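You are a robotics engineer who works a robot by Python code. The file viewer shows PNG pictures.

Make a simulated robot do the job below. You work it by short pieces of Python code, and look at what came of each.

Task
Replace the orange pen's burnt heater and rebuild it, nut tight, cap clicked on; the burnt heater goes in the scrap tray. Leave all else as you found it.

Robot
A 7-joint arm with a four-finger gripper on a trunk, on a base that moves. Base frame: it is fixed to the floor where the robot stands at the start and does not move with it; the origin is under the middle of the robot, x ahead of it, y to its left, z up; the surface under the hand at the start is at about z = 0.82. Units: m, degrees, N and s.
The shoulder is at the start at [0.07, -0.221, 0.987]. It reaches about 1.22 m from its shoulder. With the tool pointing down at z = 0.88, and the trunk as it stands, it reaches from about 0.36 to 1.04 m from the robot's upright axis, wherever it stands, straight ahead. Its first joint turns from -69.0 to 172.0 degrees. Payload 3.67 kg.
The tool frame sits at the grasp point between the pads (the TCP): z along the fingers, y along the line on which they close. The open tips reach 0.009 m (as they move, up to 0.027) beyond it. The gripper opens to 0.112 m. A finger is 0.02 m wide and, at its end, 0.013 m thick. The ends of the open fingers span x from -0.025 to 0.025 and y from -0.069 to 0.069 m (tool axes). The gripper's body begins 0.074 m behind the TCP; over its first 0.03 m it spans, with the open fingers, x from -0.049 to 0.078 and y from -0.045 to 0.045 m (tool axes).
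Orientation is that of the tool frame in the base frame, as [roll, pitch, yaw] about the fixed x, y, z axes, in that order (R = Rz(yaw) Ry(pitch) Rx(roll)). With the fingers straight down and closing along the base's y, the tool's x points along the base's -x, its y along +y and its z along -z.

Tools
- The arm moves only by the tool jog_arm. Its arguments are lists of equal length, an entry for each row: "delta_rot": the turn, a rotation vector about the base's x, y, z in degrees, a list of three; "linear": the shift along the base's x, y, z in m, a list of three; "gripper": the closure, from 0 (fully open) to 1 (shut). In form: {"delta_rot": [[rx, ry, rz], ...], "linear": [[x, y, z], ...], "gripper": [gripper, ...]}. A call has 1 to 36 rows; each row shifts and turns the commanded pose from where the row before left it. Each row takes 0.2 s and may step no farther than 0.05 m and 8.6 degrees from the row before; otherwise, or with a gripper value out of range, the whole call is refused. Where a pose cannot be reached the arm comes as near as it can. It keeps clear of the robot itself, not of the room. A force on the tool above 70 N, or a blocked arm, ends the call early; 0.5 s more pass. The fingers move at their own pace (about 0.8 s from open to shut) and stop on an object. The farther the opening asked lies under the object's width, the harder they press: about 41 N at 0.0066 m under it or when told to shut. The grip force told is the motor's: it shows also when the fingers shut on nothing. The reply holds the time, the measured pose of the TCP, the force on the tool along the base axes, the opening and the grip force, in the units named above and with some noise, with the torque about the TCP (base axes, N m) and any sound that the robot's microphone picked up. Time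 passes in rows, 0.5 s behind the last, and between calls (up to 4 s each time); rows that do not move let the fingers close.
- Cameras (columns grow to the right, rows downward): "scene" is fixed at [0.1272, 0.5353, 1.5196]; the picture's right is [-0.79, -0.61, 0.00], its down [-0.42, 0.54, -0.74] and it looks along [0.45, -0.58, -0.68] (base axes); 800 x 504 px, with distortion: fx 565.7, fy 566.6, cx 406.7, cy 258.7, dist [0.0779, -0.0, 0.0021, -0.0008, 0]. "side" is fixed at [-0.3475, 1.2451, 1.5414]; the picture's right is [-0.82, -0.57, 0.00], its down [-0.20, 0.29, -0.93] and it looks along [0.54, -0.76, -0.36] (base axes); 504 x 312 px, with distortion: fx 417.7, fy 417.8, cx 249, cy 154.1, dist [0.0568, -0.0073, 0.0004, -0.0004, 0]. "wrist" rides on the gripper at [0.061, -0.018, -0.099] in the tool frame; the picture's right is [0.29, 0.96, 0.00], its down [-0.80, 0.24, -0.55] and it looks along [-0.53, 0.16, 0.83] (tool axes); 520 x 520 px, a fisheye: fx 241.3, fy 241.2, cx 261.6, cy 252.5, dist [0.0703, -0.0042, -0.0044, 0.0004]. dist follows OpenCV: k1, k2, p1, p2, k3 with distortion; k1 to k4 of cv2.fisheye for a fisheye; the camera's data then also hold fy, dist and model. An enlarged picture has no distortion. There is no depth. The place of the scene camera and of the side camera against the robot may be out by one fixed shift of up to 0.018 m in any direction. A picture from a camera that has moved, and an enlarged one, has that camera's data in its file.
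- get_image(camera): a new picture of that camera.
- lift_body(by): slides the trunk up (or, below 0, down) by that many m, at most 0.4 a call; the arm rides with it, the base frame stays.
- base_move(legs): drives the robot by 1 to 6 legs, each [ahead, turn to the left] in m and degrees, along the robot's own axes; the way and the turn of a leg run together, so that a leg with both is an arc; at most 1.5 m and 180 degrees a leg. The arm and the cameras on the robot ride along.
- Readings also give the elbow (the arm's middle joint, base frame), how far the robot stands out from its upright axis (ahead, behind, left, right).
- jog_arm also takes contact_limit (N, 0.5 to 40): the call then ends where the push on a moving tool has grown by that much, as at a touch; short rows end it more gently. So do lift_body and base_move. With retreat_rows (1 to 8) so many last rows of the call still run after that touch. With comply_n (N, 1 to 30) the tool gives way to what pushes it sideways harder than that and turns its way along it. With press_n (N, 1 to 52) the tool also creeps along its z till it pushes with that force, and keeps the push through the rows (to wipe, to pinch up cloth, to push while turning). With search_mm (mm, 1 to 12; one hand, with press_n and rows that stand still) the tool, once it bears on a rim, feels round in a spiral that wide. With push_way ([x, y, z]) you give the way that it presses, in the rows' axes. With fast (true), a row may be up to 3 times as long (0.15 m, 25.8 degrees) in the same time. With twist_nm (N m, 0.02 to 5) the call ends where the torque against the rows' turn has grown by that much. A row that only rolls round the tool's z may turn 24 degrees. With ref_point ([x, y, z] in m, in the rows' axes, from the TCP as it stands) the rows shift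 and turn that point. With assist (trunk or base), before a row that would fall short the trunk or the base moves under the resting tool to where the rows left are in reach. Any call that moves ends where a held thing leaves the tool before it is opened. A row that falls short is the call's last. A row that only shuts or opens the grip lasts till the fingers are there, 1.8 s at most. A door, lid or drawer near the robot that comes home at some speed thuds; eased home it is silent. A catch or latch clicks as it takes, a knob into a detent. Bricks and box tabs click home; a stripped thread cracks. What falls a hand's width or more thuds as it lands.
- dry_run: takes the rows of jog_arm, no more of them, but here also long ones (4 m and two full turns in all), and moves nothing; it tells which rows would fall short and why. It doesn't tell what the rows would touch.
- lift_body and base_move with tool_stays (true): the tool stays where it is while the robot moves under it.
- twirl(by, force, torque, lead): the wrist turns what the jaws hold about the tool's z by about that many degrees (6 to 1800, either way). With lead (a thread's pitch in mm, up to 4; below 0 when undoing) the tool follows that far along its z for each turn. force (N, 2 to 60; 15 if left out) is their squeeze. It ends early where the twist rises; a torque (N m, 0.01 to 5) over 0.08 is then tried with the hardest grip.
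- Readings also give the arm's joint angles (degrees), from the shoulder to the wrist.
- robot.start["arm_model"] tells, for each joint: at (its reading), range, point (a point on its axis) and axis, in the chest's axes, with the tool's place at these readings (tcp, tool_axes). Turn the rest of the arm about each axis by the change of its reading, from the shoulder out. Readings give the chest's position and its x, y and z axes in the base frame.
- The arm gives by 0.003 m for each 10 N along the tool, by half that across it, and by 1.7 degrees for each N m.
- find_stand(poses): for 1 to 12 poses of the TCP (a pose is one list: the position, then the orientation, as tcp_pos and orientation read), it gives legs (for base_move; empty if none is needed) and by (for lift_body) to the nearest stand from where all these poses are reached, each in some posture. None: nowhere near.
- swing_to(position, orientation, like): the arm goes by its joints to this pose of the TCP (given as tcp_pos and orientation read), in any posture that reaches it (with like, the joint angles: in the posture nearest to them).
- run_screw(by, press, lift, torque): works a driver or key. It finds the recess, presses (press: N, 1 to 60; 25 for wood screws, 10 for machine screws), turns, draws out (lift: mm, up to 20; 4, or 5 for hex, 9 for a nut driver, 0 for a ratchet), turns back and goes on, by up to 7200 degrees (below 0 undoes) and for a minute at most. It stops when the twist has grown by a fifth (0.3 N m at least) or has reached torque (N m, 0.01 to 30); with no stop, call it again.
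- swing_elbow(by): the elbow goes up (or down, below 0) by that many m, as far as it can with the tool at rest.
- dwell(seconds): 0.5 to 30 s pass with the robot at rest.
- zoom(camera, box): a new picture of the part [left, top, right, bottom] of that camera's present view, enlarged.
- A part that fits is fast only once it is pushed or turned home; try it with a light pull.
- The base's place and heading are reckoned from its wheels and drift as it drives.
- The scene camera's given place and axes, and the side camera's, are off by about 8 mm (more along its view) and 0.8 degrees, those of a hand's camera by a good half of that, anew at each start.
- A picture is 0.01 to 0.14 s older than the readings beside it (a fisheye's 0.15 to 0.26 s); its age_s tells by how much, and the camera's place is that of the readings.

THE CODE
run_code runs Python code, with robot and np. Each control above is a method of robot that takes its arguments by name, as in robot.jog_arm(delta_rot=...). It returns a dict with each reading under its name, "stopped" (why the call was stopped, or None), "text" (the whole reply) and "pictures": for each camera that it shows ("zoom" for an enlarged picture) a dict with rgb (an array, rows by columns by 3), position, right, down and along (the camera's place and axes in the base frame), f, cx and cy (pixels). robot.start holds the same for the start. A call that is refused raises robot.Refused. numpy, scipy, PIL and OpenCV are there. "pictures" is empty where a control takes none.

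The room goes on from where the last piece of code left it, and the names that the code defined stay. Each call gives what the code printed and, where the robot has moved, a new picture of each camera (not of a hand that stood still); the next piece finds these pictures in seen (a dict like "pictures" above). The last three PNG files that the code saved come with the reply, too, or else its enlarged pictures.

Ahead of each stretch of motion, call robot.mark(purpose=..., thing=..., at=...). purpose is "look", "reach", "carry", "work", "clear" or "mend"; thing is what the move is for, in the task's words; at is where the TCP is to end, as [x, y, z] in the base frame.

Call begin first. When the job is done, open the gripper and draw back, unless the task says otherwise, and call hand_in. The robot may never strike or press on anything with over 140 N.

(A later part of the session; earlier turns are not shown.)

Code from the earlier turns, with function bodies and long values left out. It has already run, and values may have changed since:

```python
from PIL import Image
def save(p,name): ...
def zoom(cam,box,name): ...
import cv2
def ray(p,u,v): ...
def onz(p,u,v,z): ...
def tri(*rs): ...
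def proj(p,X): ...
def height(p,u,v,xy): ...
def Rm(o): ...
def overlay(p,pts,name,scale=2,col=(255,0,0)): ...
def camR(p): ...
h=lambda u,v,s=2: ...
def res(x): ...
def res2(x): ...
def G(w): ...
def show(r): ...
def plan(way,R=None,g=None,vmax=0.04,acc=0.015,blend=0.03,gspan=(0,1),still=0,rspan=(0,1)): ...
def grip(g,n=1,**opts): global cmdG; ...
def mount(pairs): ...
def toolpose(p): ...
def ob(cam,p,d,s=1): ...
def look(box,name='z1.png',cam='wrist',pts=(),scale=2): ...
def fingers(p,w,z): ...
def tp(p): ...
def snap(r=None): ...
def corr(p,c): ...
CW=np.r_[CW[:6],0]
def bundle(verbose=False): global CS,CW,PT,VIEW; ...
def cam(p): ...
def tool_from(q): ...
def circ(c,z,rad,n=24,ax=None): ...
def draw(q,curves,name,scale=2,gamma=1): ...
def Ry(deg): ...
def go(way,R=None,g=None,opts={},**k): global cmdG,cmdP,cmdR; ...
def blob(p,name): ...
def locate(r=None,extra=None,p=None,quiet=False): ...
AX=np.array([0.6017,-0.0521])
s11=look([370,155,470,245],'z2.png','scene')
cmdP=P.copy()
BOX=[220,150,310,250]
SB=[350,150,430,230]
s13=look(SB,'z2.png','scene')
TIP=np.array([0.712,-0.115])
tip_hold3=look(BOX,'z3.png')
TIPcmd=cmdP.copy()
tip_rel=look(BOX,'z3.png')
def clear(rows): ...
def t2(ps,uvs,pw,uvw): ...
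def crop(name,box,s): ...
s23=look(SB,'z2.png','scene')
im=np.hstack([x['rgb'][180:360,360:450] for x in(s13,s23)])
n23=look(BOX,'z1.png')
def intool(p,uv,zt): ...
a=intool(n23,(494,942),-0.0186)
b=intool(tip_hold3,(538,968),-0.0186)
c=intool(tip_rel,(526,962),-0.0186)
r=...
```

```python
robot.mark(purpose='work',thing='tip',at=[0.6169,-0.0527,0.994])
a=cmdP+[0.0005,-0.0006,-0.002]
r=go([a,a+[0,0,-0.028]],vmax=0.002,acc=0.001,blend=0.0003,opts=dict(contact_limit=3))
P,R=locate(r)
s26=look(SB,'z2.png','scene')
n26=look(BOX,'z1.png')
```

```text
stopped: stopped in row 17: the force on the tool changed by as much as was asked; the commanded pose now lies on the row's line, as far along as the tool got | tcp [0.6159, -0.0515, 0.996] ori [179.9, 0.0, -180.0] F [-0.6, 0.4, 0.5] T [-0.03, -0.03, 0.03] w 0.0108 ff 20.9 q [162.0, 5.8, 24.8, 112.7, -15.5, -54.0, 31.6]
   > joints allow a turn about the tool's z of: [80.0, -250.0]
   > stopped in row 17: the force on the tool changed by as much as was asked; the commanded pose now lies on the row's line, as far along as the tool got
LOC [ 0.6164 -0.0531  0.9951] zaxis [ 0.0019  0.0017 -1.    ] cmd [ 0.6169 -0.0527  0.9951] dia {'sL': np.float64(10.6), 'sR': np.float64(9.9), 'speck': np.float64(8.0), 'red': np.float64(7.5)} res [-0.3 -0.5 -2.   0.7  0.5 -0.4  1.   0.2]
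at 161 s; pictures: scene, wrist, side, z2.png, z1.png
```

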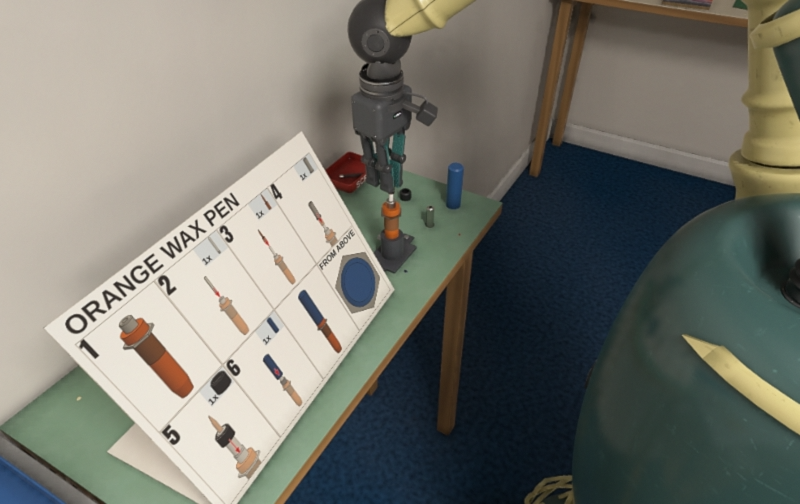

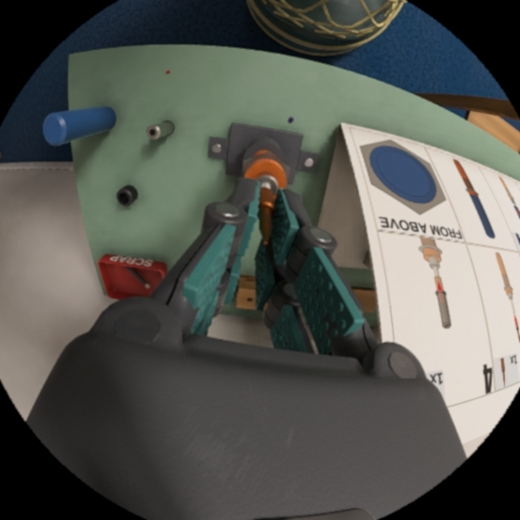

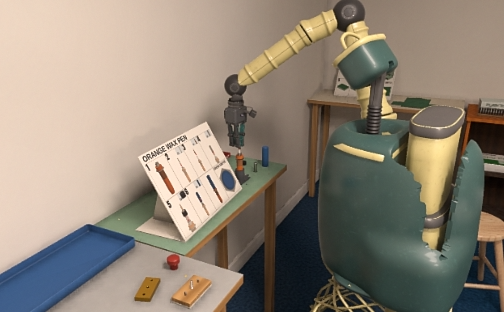

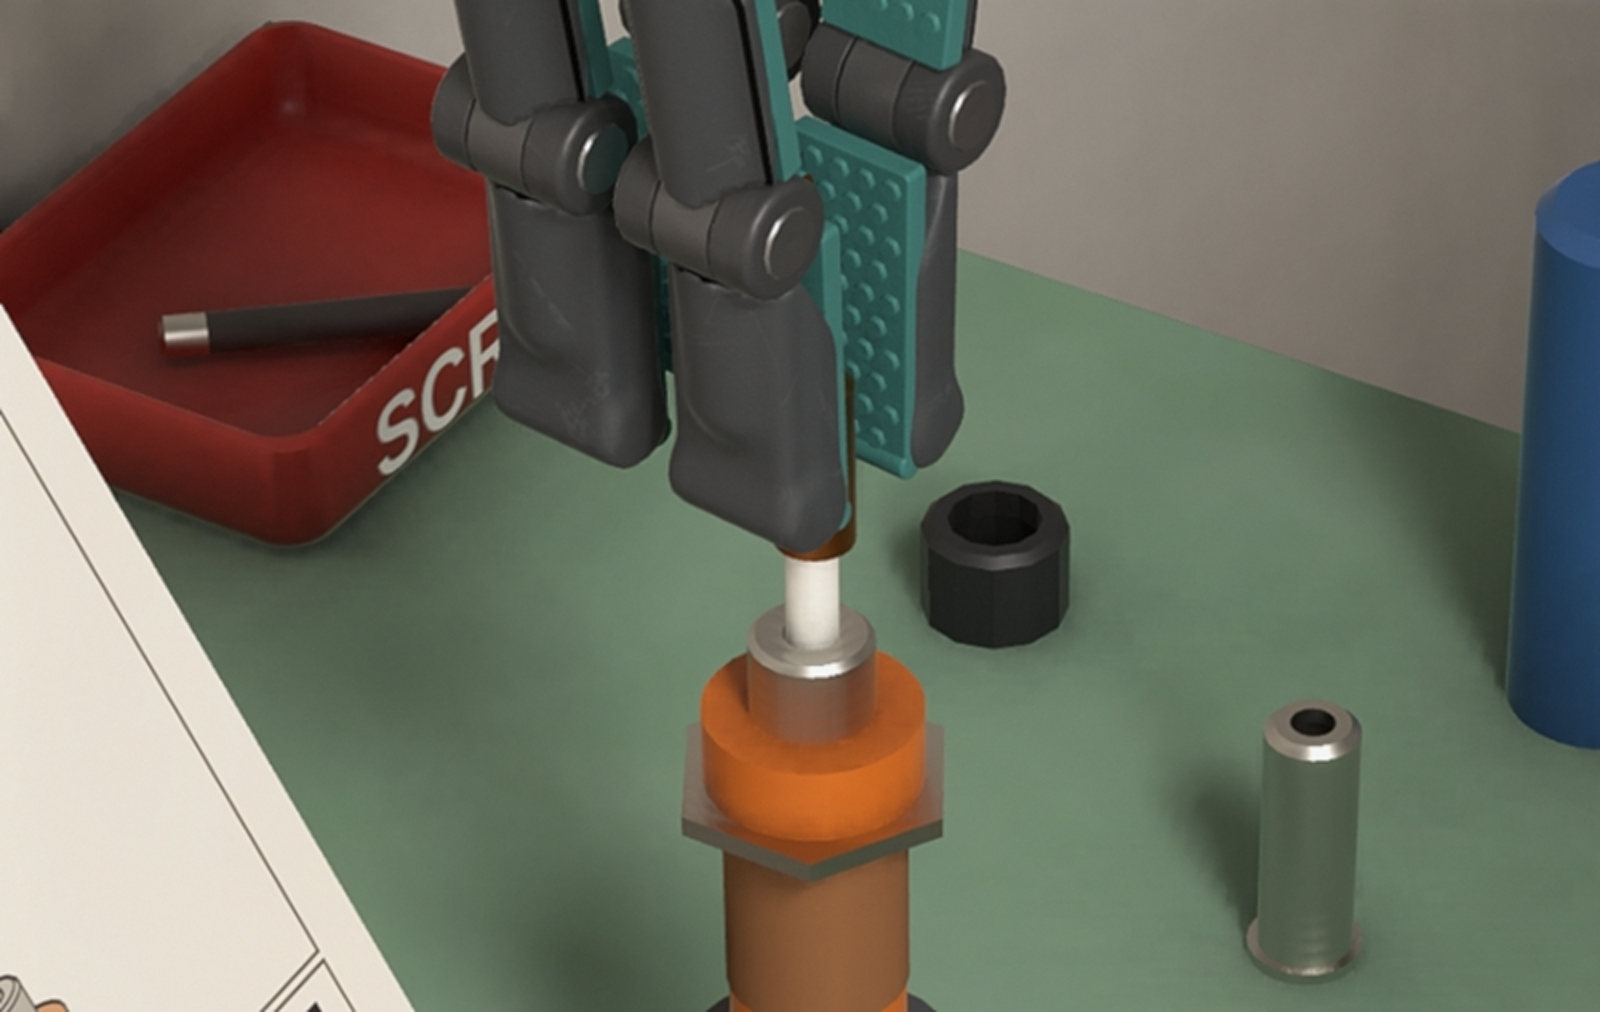

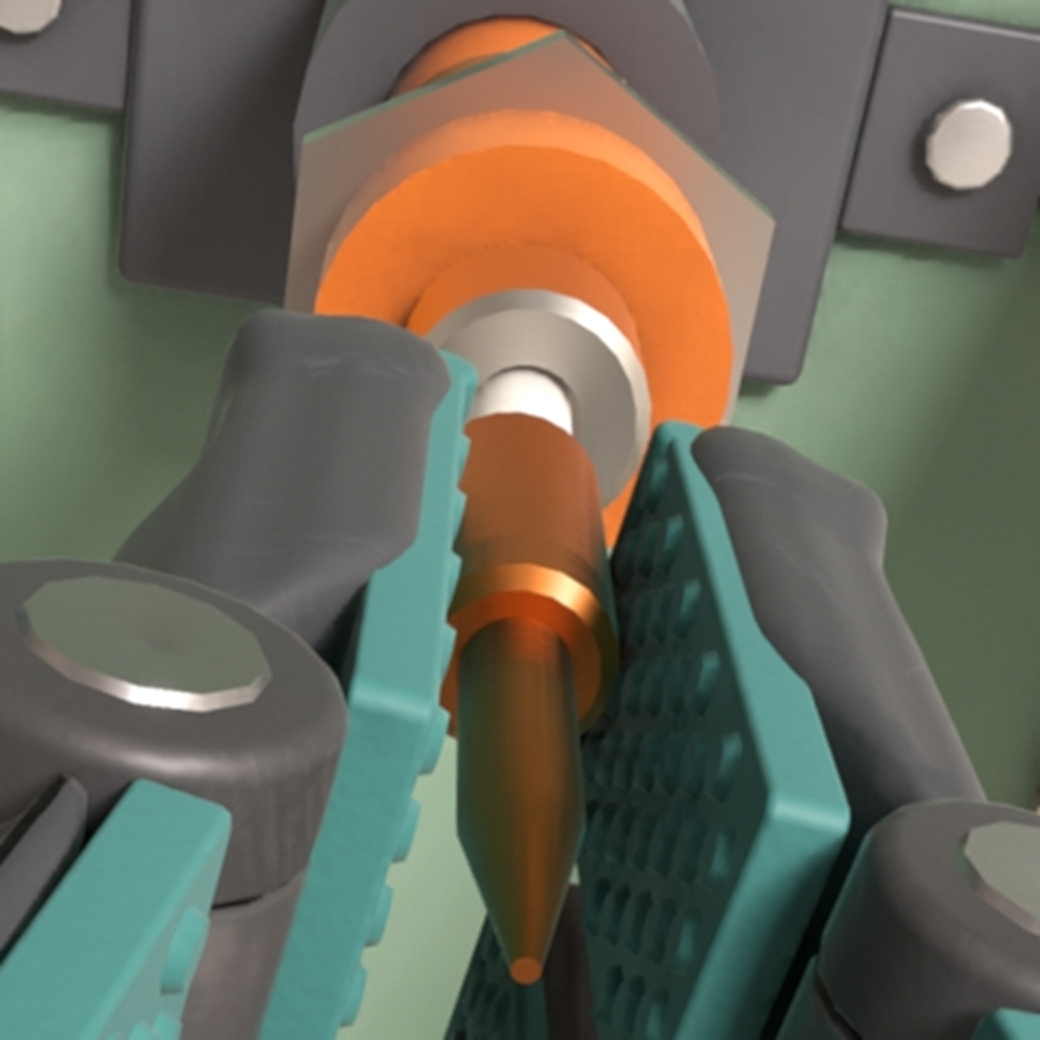

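```python
robot.mark(purpose='clear',thing='tip',at=cmdP.tolist())
r=grip([G(0.0135),G(0.024)])
SG=np.array([0.6006,-0.1657,0.8642])
robot.mark(purpose='reach',thing='sleeve',at=SG.tolist())
r=go([[cmdP[0],cmdP[1],1.07],[SG[0],SG[1],1.06],SG],g=G(0.028),gspan=(.3,.35),blend=0.025,acc=0.008,vmax=0.04)
P,R=locate(r)
s27=look([370,155,470,245],'z2.png','scene')
im=np.hstack([x['rgb'][40:290,190:280] for x in(s11,s27)]);Image.fromarray(cv2.resize(im,None,fx=4,fy=4,interpolation=cv2.INTER_CUBIC)).save('z2.png')
n27=look([205,150,315,290],'z1.png')
```

```text
stopped: None | tcp [0.616, -0.0519, 0.9958] ori [179.9, 0.0, -180.0] F [0.7, -0.4, 0.5] T [0.04, 0.0, -0.01] w 0.0235 ff 0.1 q [162.0, 5.8, 24.8, 112.7, -15.5, -53.9, 31.6]
   > mean force: [-0.01, 0.05, -0.05]
   > joints allow a turn about the tool's z of: [80.0, -250.0]
stopped: None | tcp [0.6003, -0.165, 0.8642] ori [179.9, 0.0, -180.0] F [-0.2, -0.2, -0.1] T [-0.01, 0.04, 0.0] w 0.0276 ff 0.0 q [156.3, 10.8, 14.2, 123.2, -25.2, -38.3, 29.2]
   > joints allow a turn about the tool's z of: [120.0, -240.0]
LOC [ 0.5999 -0.1652  0.8639] zaxis [ 0.002   0.0016 -1.    ] cmd [ 0.6006 -0.1657  0.8642] dia {'sL': np.float64(4.8), 'sR': np.float64(10.6), 'speck': np.float64(8.2), 'red': np.float64(6.0)} res [-3.7  1.2  0.9 -0.8  0.7 -0. ]
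at 166 s; pictures: scene, wrist, side, z2.png, z1.png
```

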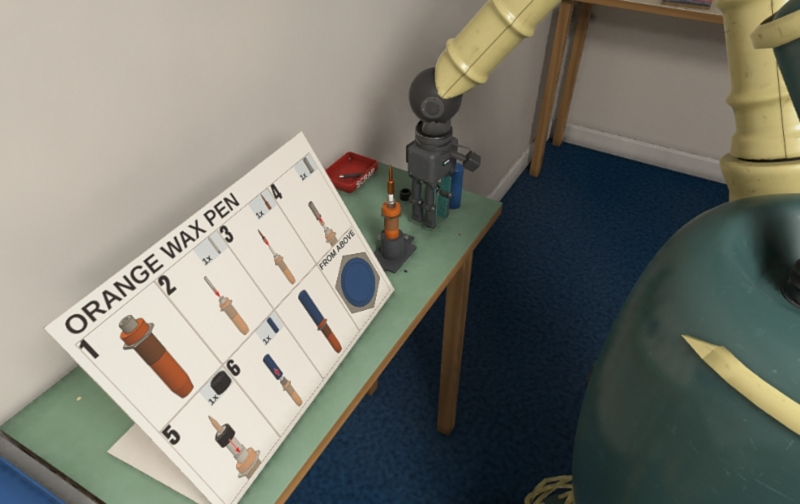

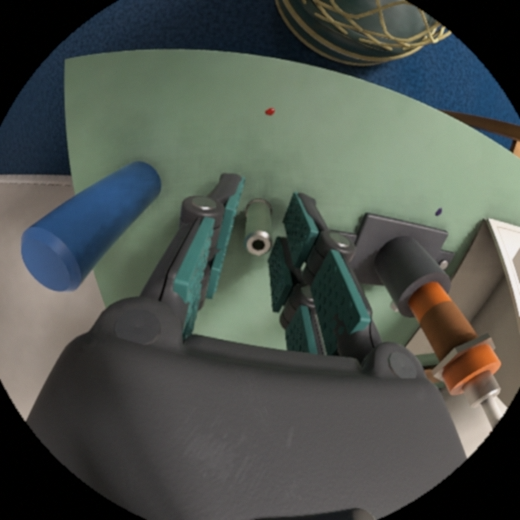

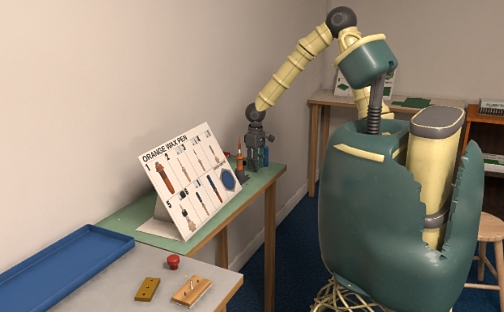

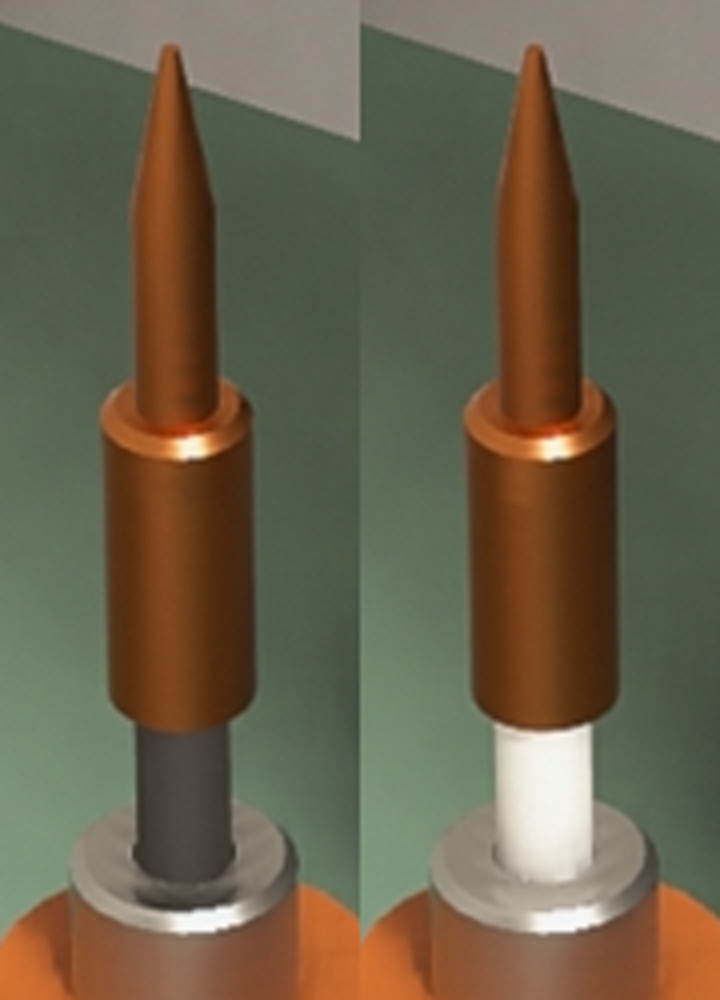

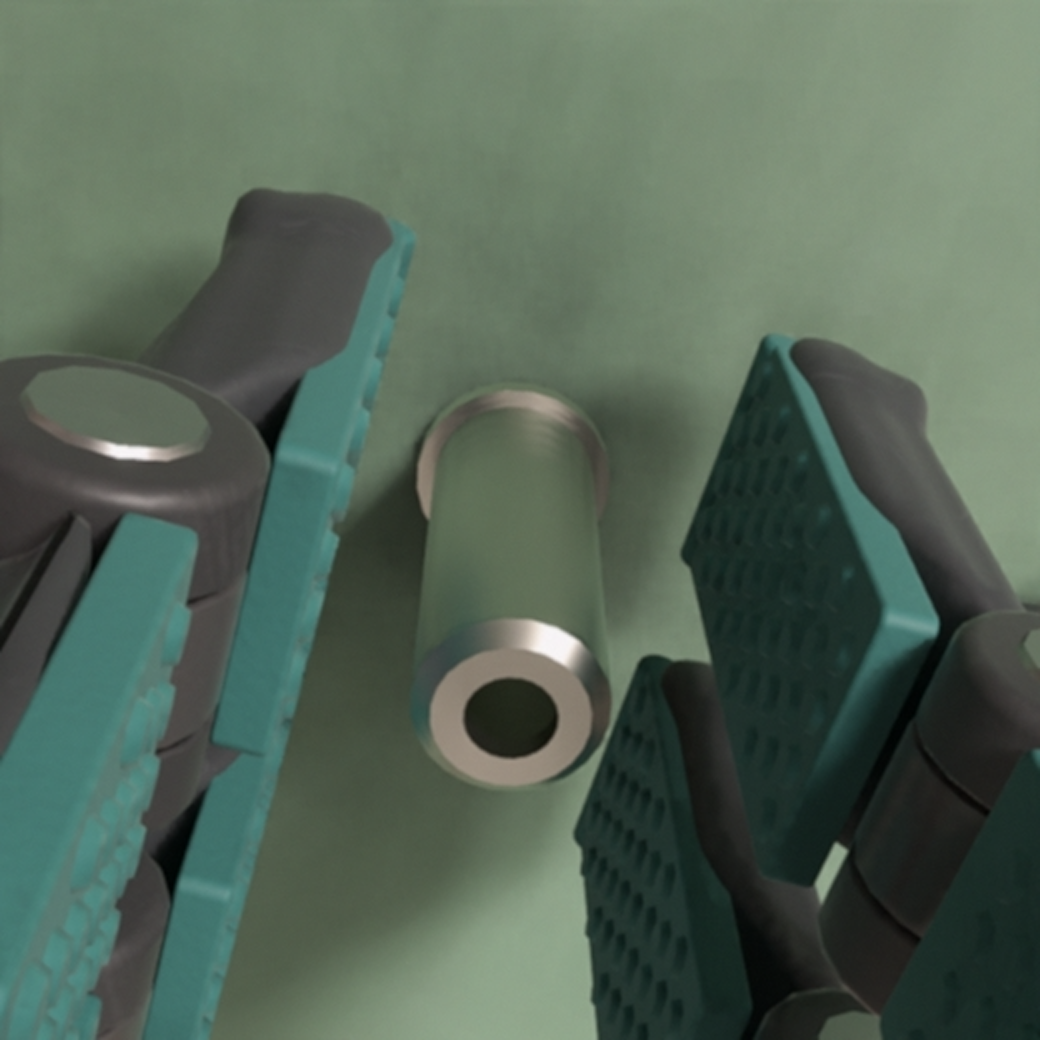

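```python
robot.mark(purpose='reach',thing='sleeve',at=cmdP.tolist())
r=go([cmdP+[-0.0003,0.0004,0]],g=G(0.017))
r=grip([G(0.0125),G(0.0085),G(0.0045),G(0.0045)])
sl_hold4=look([205,150,315,290],'z3.png')
if 0.007<r['gripper_width']<0.011:
    SO=np.array([0.6021,-0.0524,1.052])
    robot.mark(purpose='carry',thing='sleeve',at=SO.tolist())
    r=go([[cmdP[0],cmdP[1],1.10],[SO[0],SO[1],1.10],SO],blend=0.03,acc=0.008,vmax=0.04)
    P,R=locate(r)
    s28=look(SB,'z2.png','scene')
    n28=look([205,150,315,290],'z1.png')
```

```text
stopped: None | tcp [0.6, -0.1649, 0.8642] ori [179.9, 0.0, -180.0] F [-0.3, -0.5, -0.4] T [0.01, 0.0, 0.0] w 0.0166 ff 0.1 q [156.3, 10.8, 14.2, 123.2, -25.2, -38.2, 29.2]
   > joints allow a turn about the tool's z of: [120.0, -240.0]
stopped: None | tcp [0.5989, -0.165, 0.8623] ori [179.9, 0.0, -180.0] F [0.3, -0.1, -0.5] T [0.01, 0.01, -0.02] w 0.0086 ff 22.3 q [156.3, 10.8, 14.2, 123.3, -25.1, -38.2, 29.2]
   > mean force: [0.02, 0.07, 0.38]
   > joints allow a turn about the tool's z of: [120.0, -240.0]
stopped: None | tcp [0.6016, -0.0521, 1.0516] ori [179.9, 0.0, -180.0] F [0.4, 0.3, -0.1] T [0.02, 0.02, 0.01] w 0.0086 ff 21.7 q [165.2, 9.0, 27.8, 111.1, -16.9, -60.6, 33.9]
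   > joints allow a turn about the tool's z of: [150.0, -250.0]
LOC [ 0.6012 -0.0522  1.0514] zaxis [ 0.0025  0.0024 -1.    ] cmd [ 0.6021 -0.0524  1.052 ] dia {'sL': np.float64(10.4), 'sR': np.float64(9.8), 'speck': np.float64(7.6), 'red': np.float64(6.8)} res [-0.3  0.1 -0.6  0.4  1.2 -0.6  0.3 -0.2]
at 171 s; pictures: scene, wrist, side, z3.png, z2.png, z1.png
```

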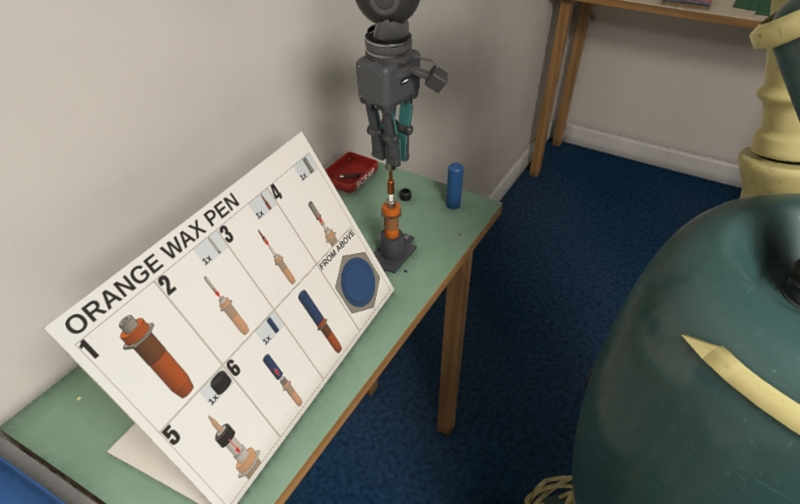

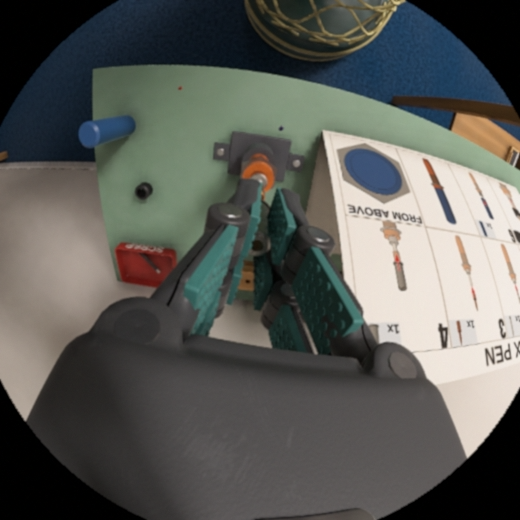

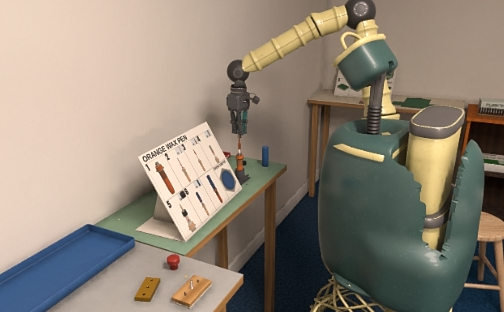

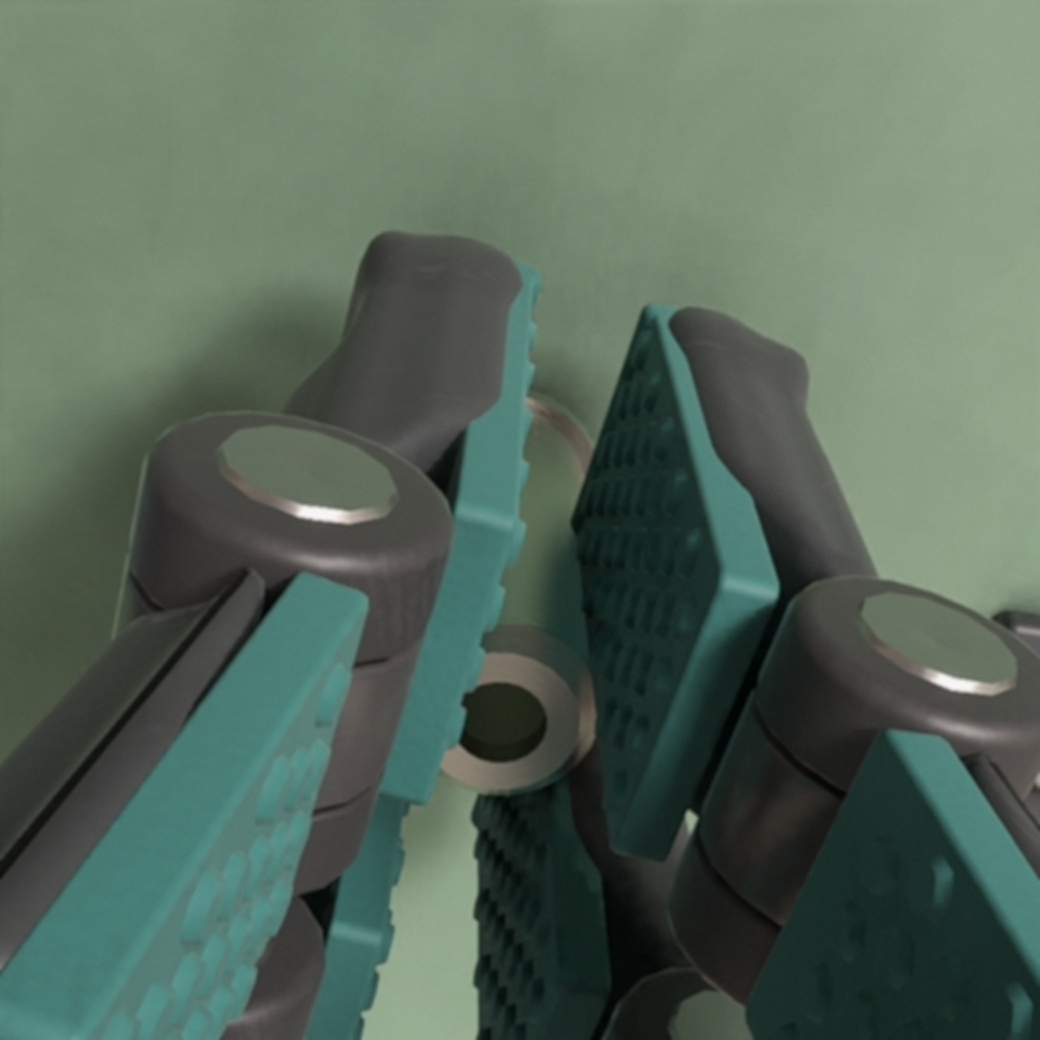

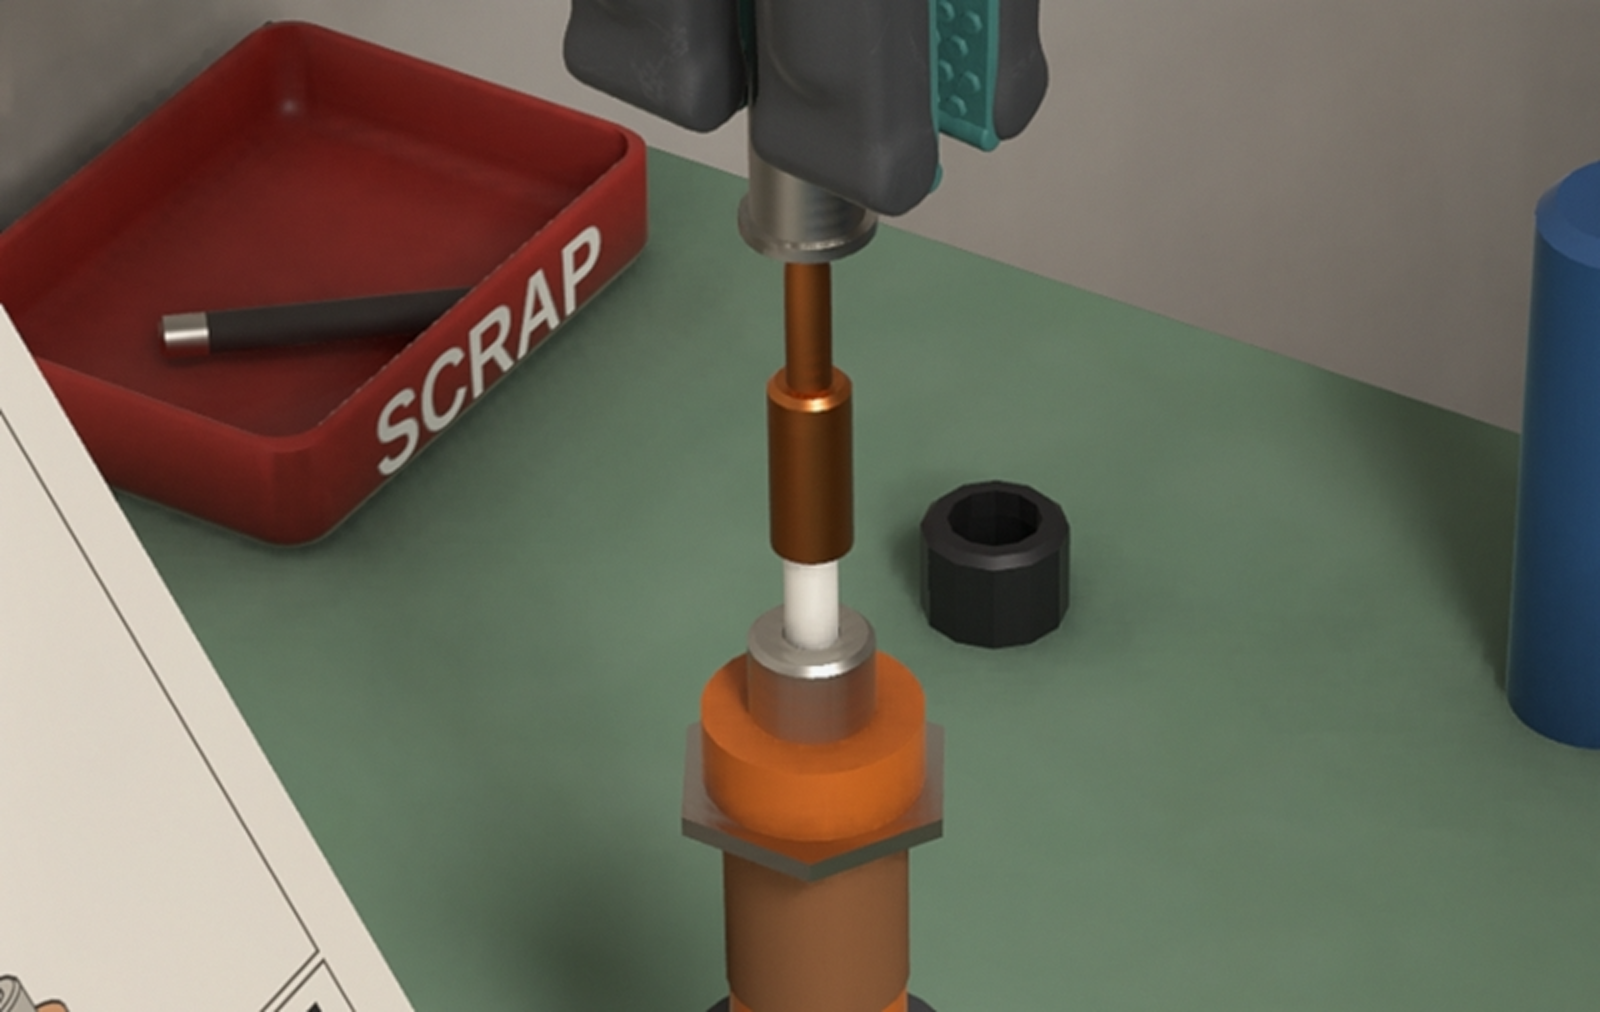

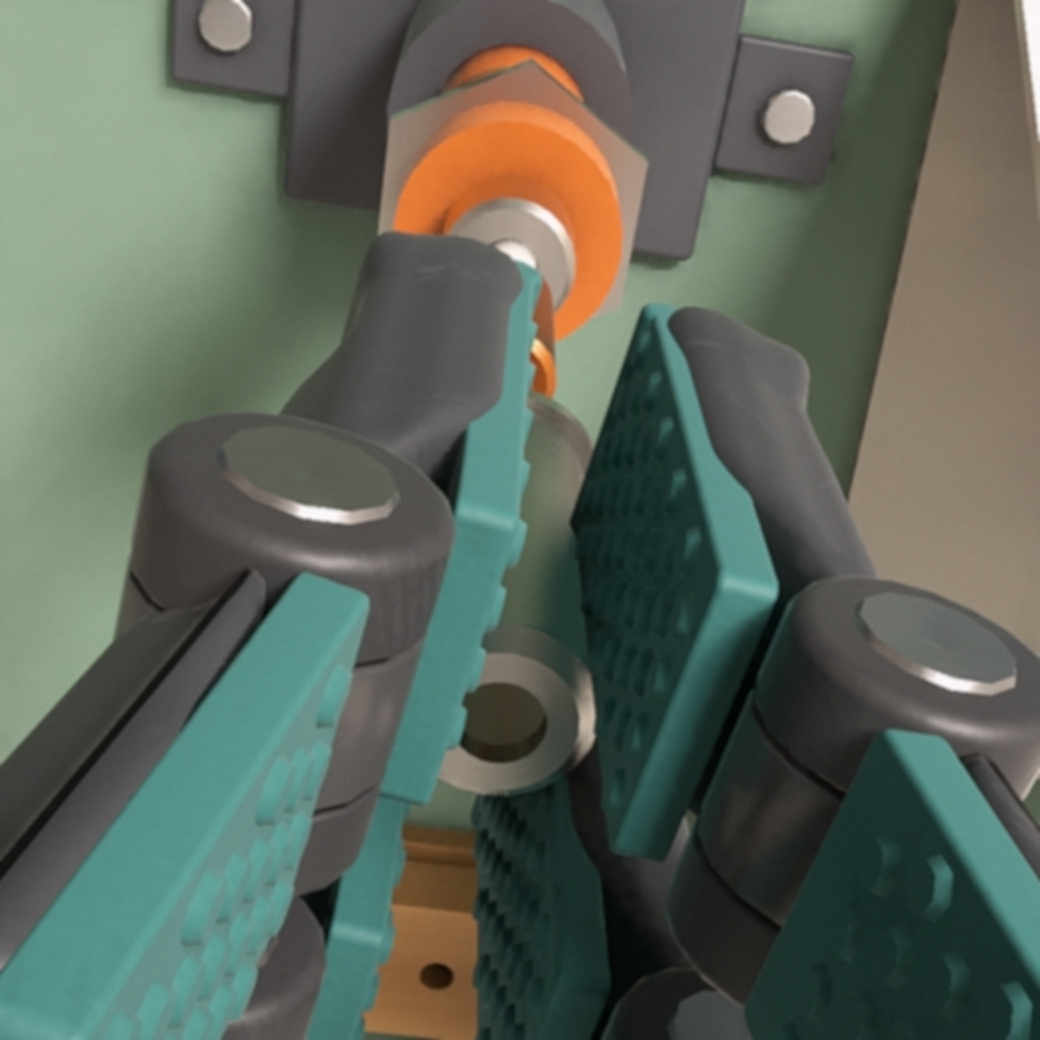

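```python
robot.mark(purpose='work',thing='sleeve',at=[*AX,0.9875])
a=cmdP+[0.0003,0.0001,-0.004]
r=go([a,[a[0],a[1],0.984]],vmax=0.003,acc=0.001,blend=0.0003,opts=dict(contact_limit=3))
P,R=locate(r)
s29=look(SB,'z2.png','scene')
n29=look([205,150,315,290],'z1.png')
```

```text
stopped: stopped in row 25: the force on the tool changed by as much as was asked; the commanded pose now lies on the row's line, as far along as the tool got | tcp [0.6022, -0.0526, 0.9871] ori [179.9, 0.0, -180.0] F [-0.6, -0.6, 1.4] T [0.0, 0.01, 0.02] w 0.0086 ff 21.9 q [162.0, 7.4, 26.3, 114.9, -17.8, -53.1, 34.4]
   > joints allow a turn about the tool's z of: [80.0, -250.0]
   > stopped in row 25: the force on the tool changed by as much as was asked; the commanded pose now lies on the row's line, as far along as the tool got
LOC [ 0.6023 -0.0526  0.9873] zaxis [ 0.002  0.002 -1.   ] cmd [ 0.6024 -0.0523  0.9876] dia {'sL': np.float64(10.2), 'sR': np.float64(9.6), 'speck': np.float64(7.6), 'red': np.float64(7.2)} res [-0.2 -0.1 -1.3  0.6  0.7 -0.4  1.   0.3]
at 176 s; pictures: scene, wrist, side, z2.png, z1.png
```

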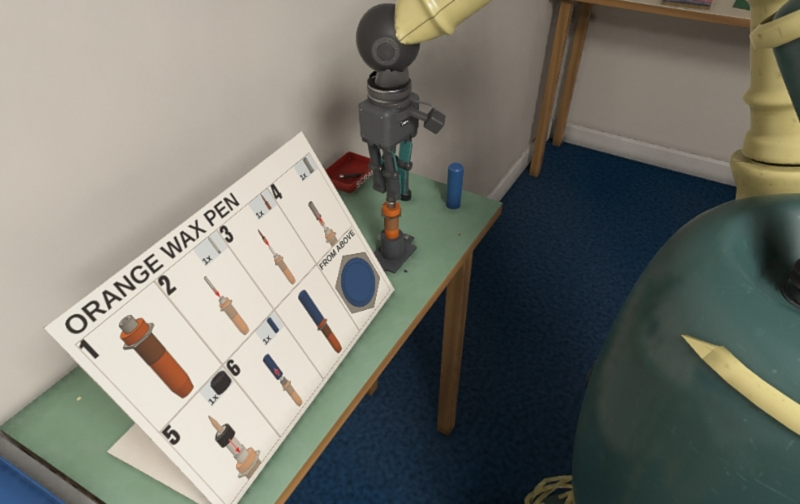

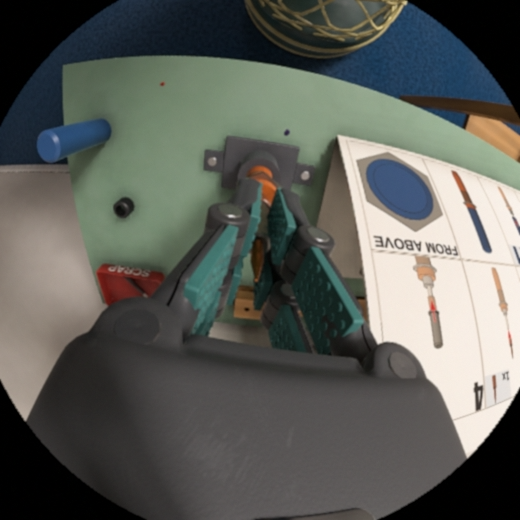

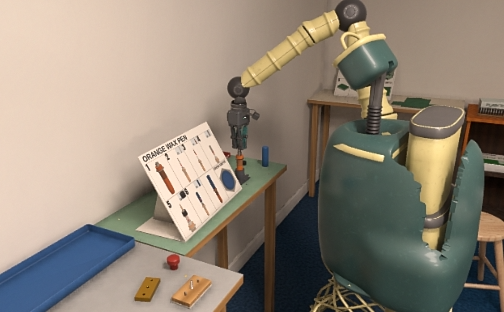

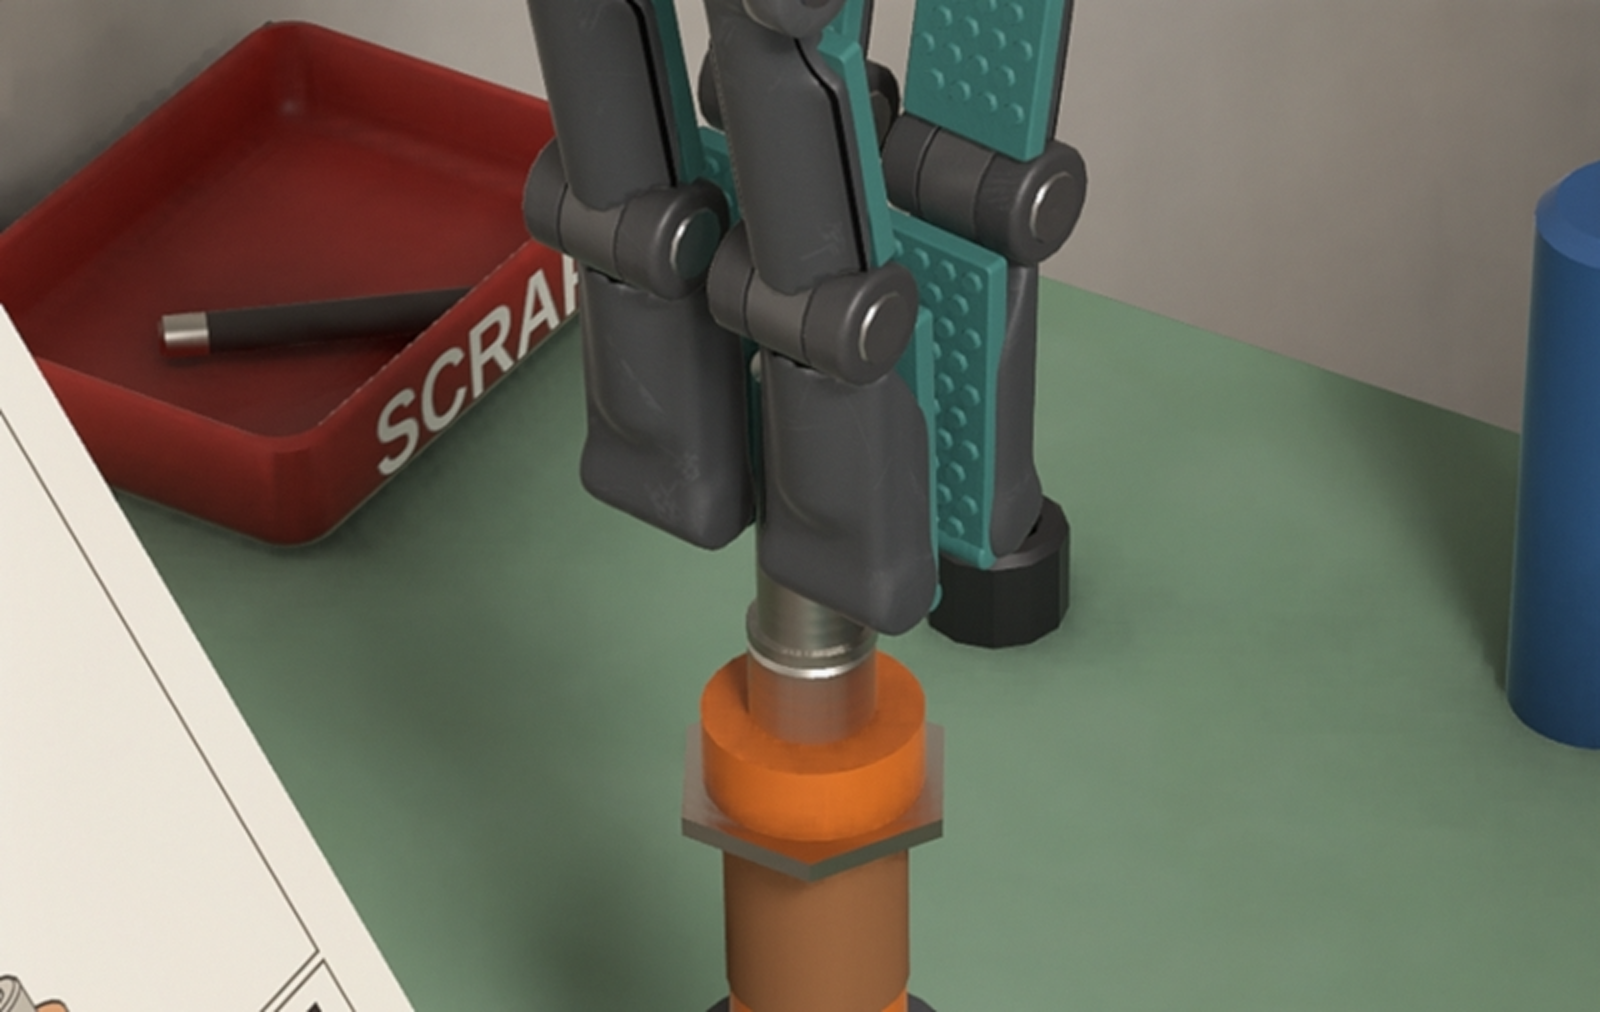

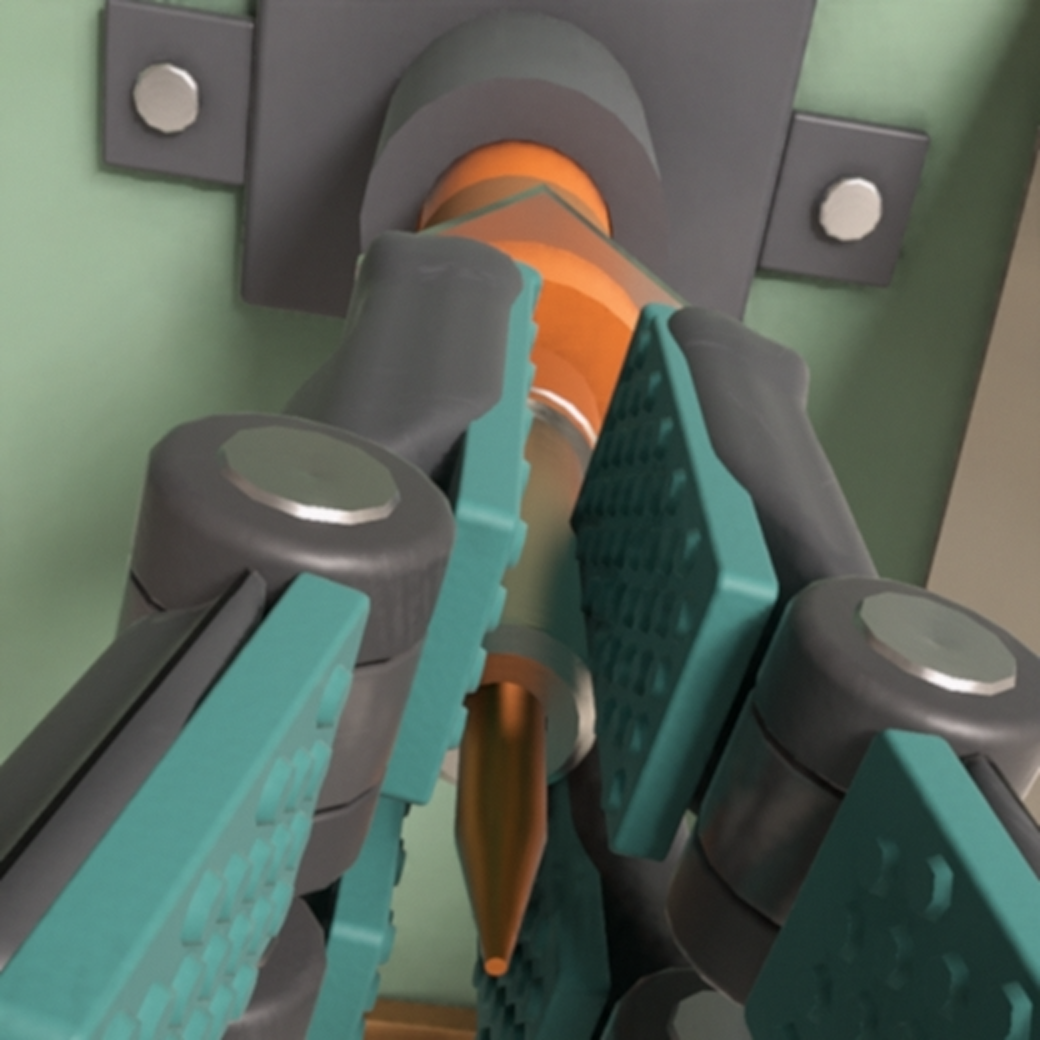

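```python
robot.mark(purpose='clear',thing='sleeve',at=cmdP.tolist())
r=grip([G(0.013),G(0.02),G(0.028)])
NGp=np.array([0.6912,-0.2056,0.8495])
robot.mark(purpose='reach',thing='nut',at=NGp.tolist())
r=go([[cmdP[0],cmdP[1],1.075],[NGp[0],NGp[1],1.04],NGp],g=G(0.036),gspan=(.3,.35),blend=0.028,acc=0.008,vmax=0.04)
P,R=locate(r)
n30=look([205,150,315,290],'z1.png',pts=[P+R@[0,0,0.0115]])
s30=look([380,140,470,215],'z2.png','scene')
```

```text
stopped: None | tcp [0.602, -0.0525, 0.9867] ori [179.9, 0.0, -180.0] F [0.5, 0.0, -0.1] T [0.0, 0.02, 0.0] w 0.0285 ff 0.0 q [162.0, 7.4, 26.3, 114.9, -17.8, -53.0, 34.4]
   > mean force: [-0.17, -0.01, 0.02]
   > joints allow a turn about the tool's z of: [80.0, -250.0]
stopped: None | tcp [0.6907, -0.2065, 0.8499] ori [-179.9, -0.2, 180.0] F [0.6, -0.3, -0.5] T [-0.01, -0.01, -0.02] w 0.0357 ff 0.0 q [148.2, 14.9, 13.9, 111.1, -29.4, -43.8, 26.5]
   > joints allow a turn about the tool's z of: [140.0, -230.0]
LOC [ 0.6901 -0.2063  0.8499] zaxis [-0.0025 -0.0012 -1.    ] cmd [ 0.6912 -0.2056  0.8495] dia {'sL': np.float64(13.8)} res []
at 181 s; pictures: scene, wrist, side, z1.png, z2.png
```

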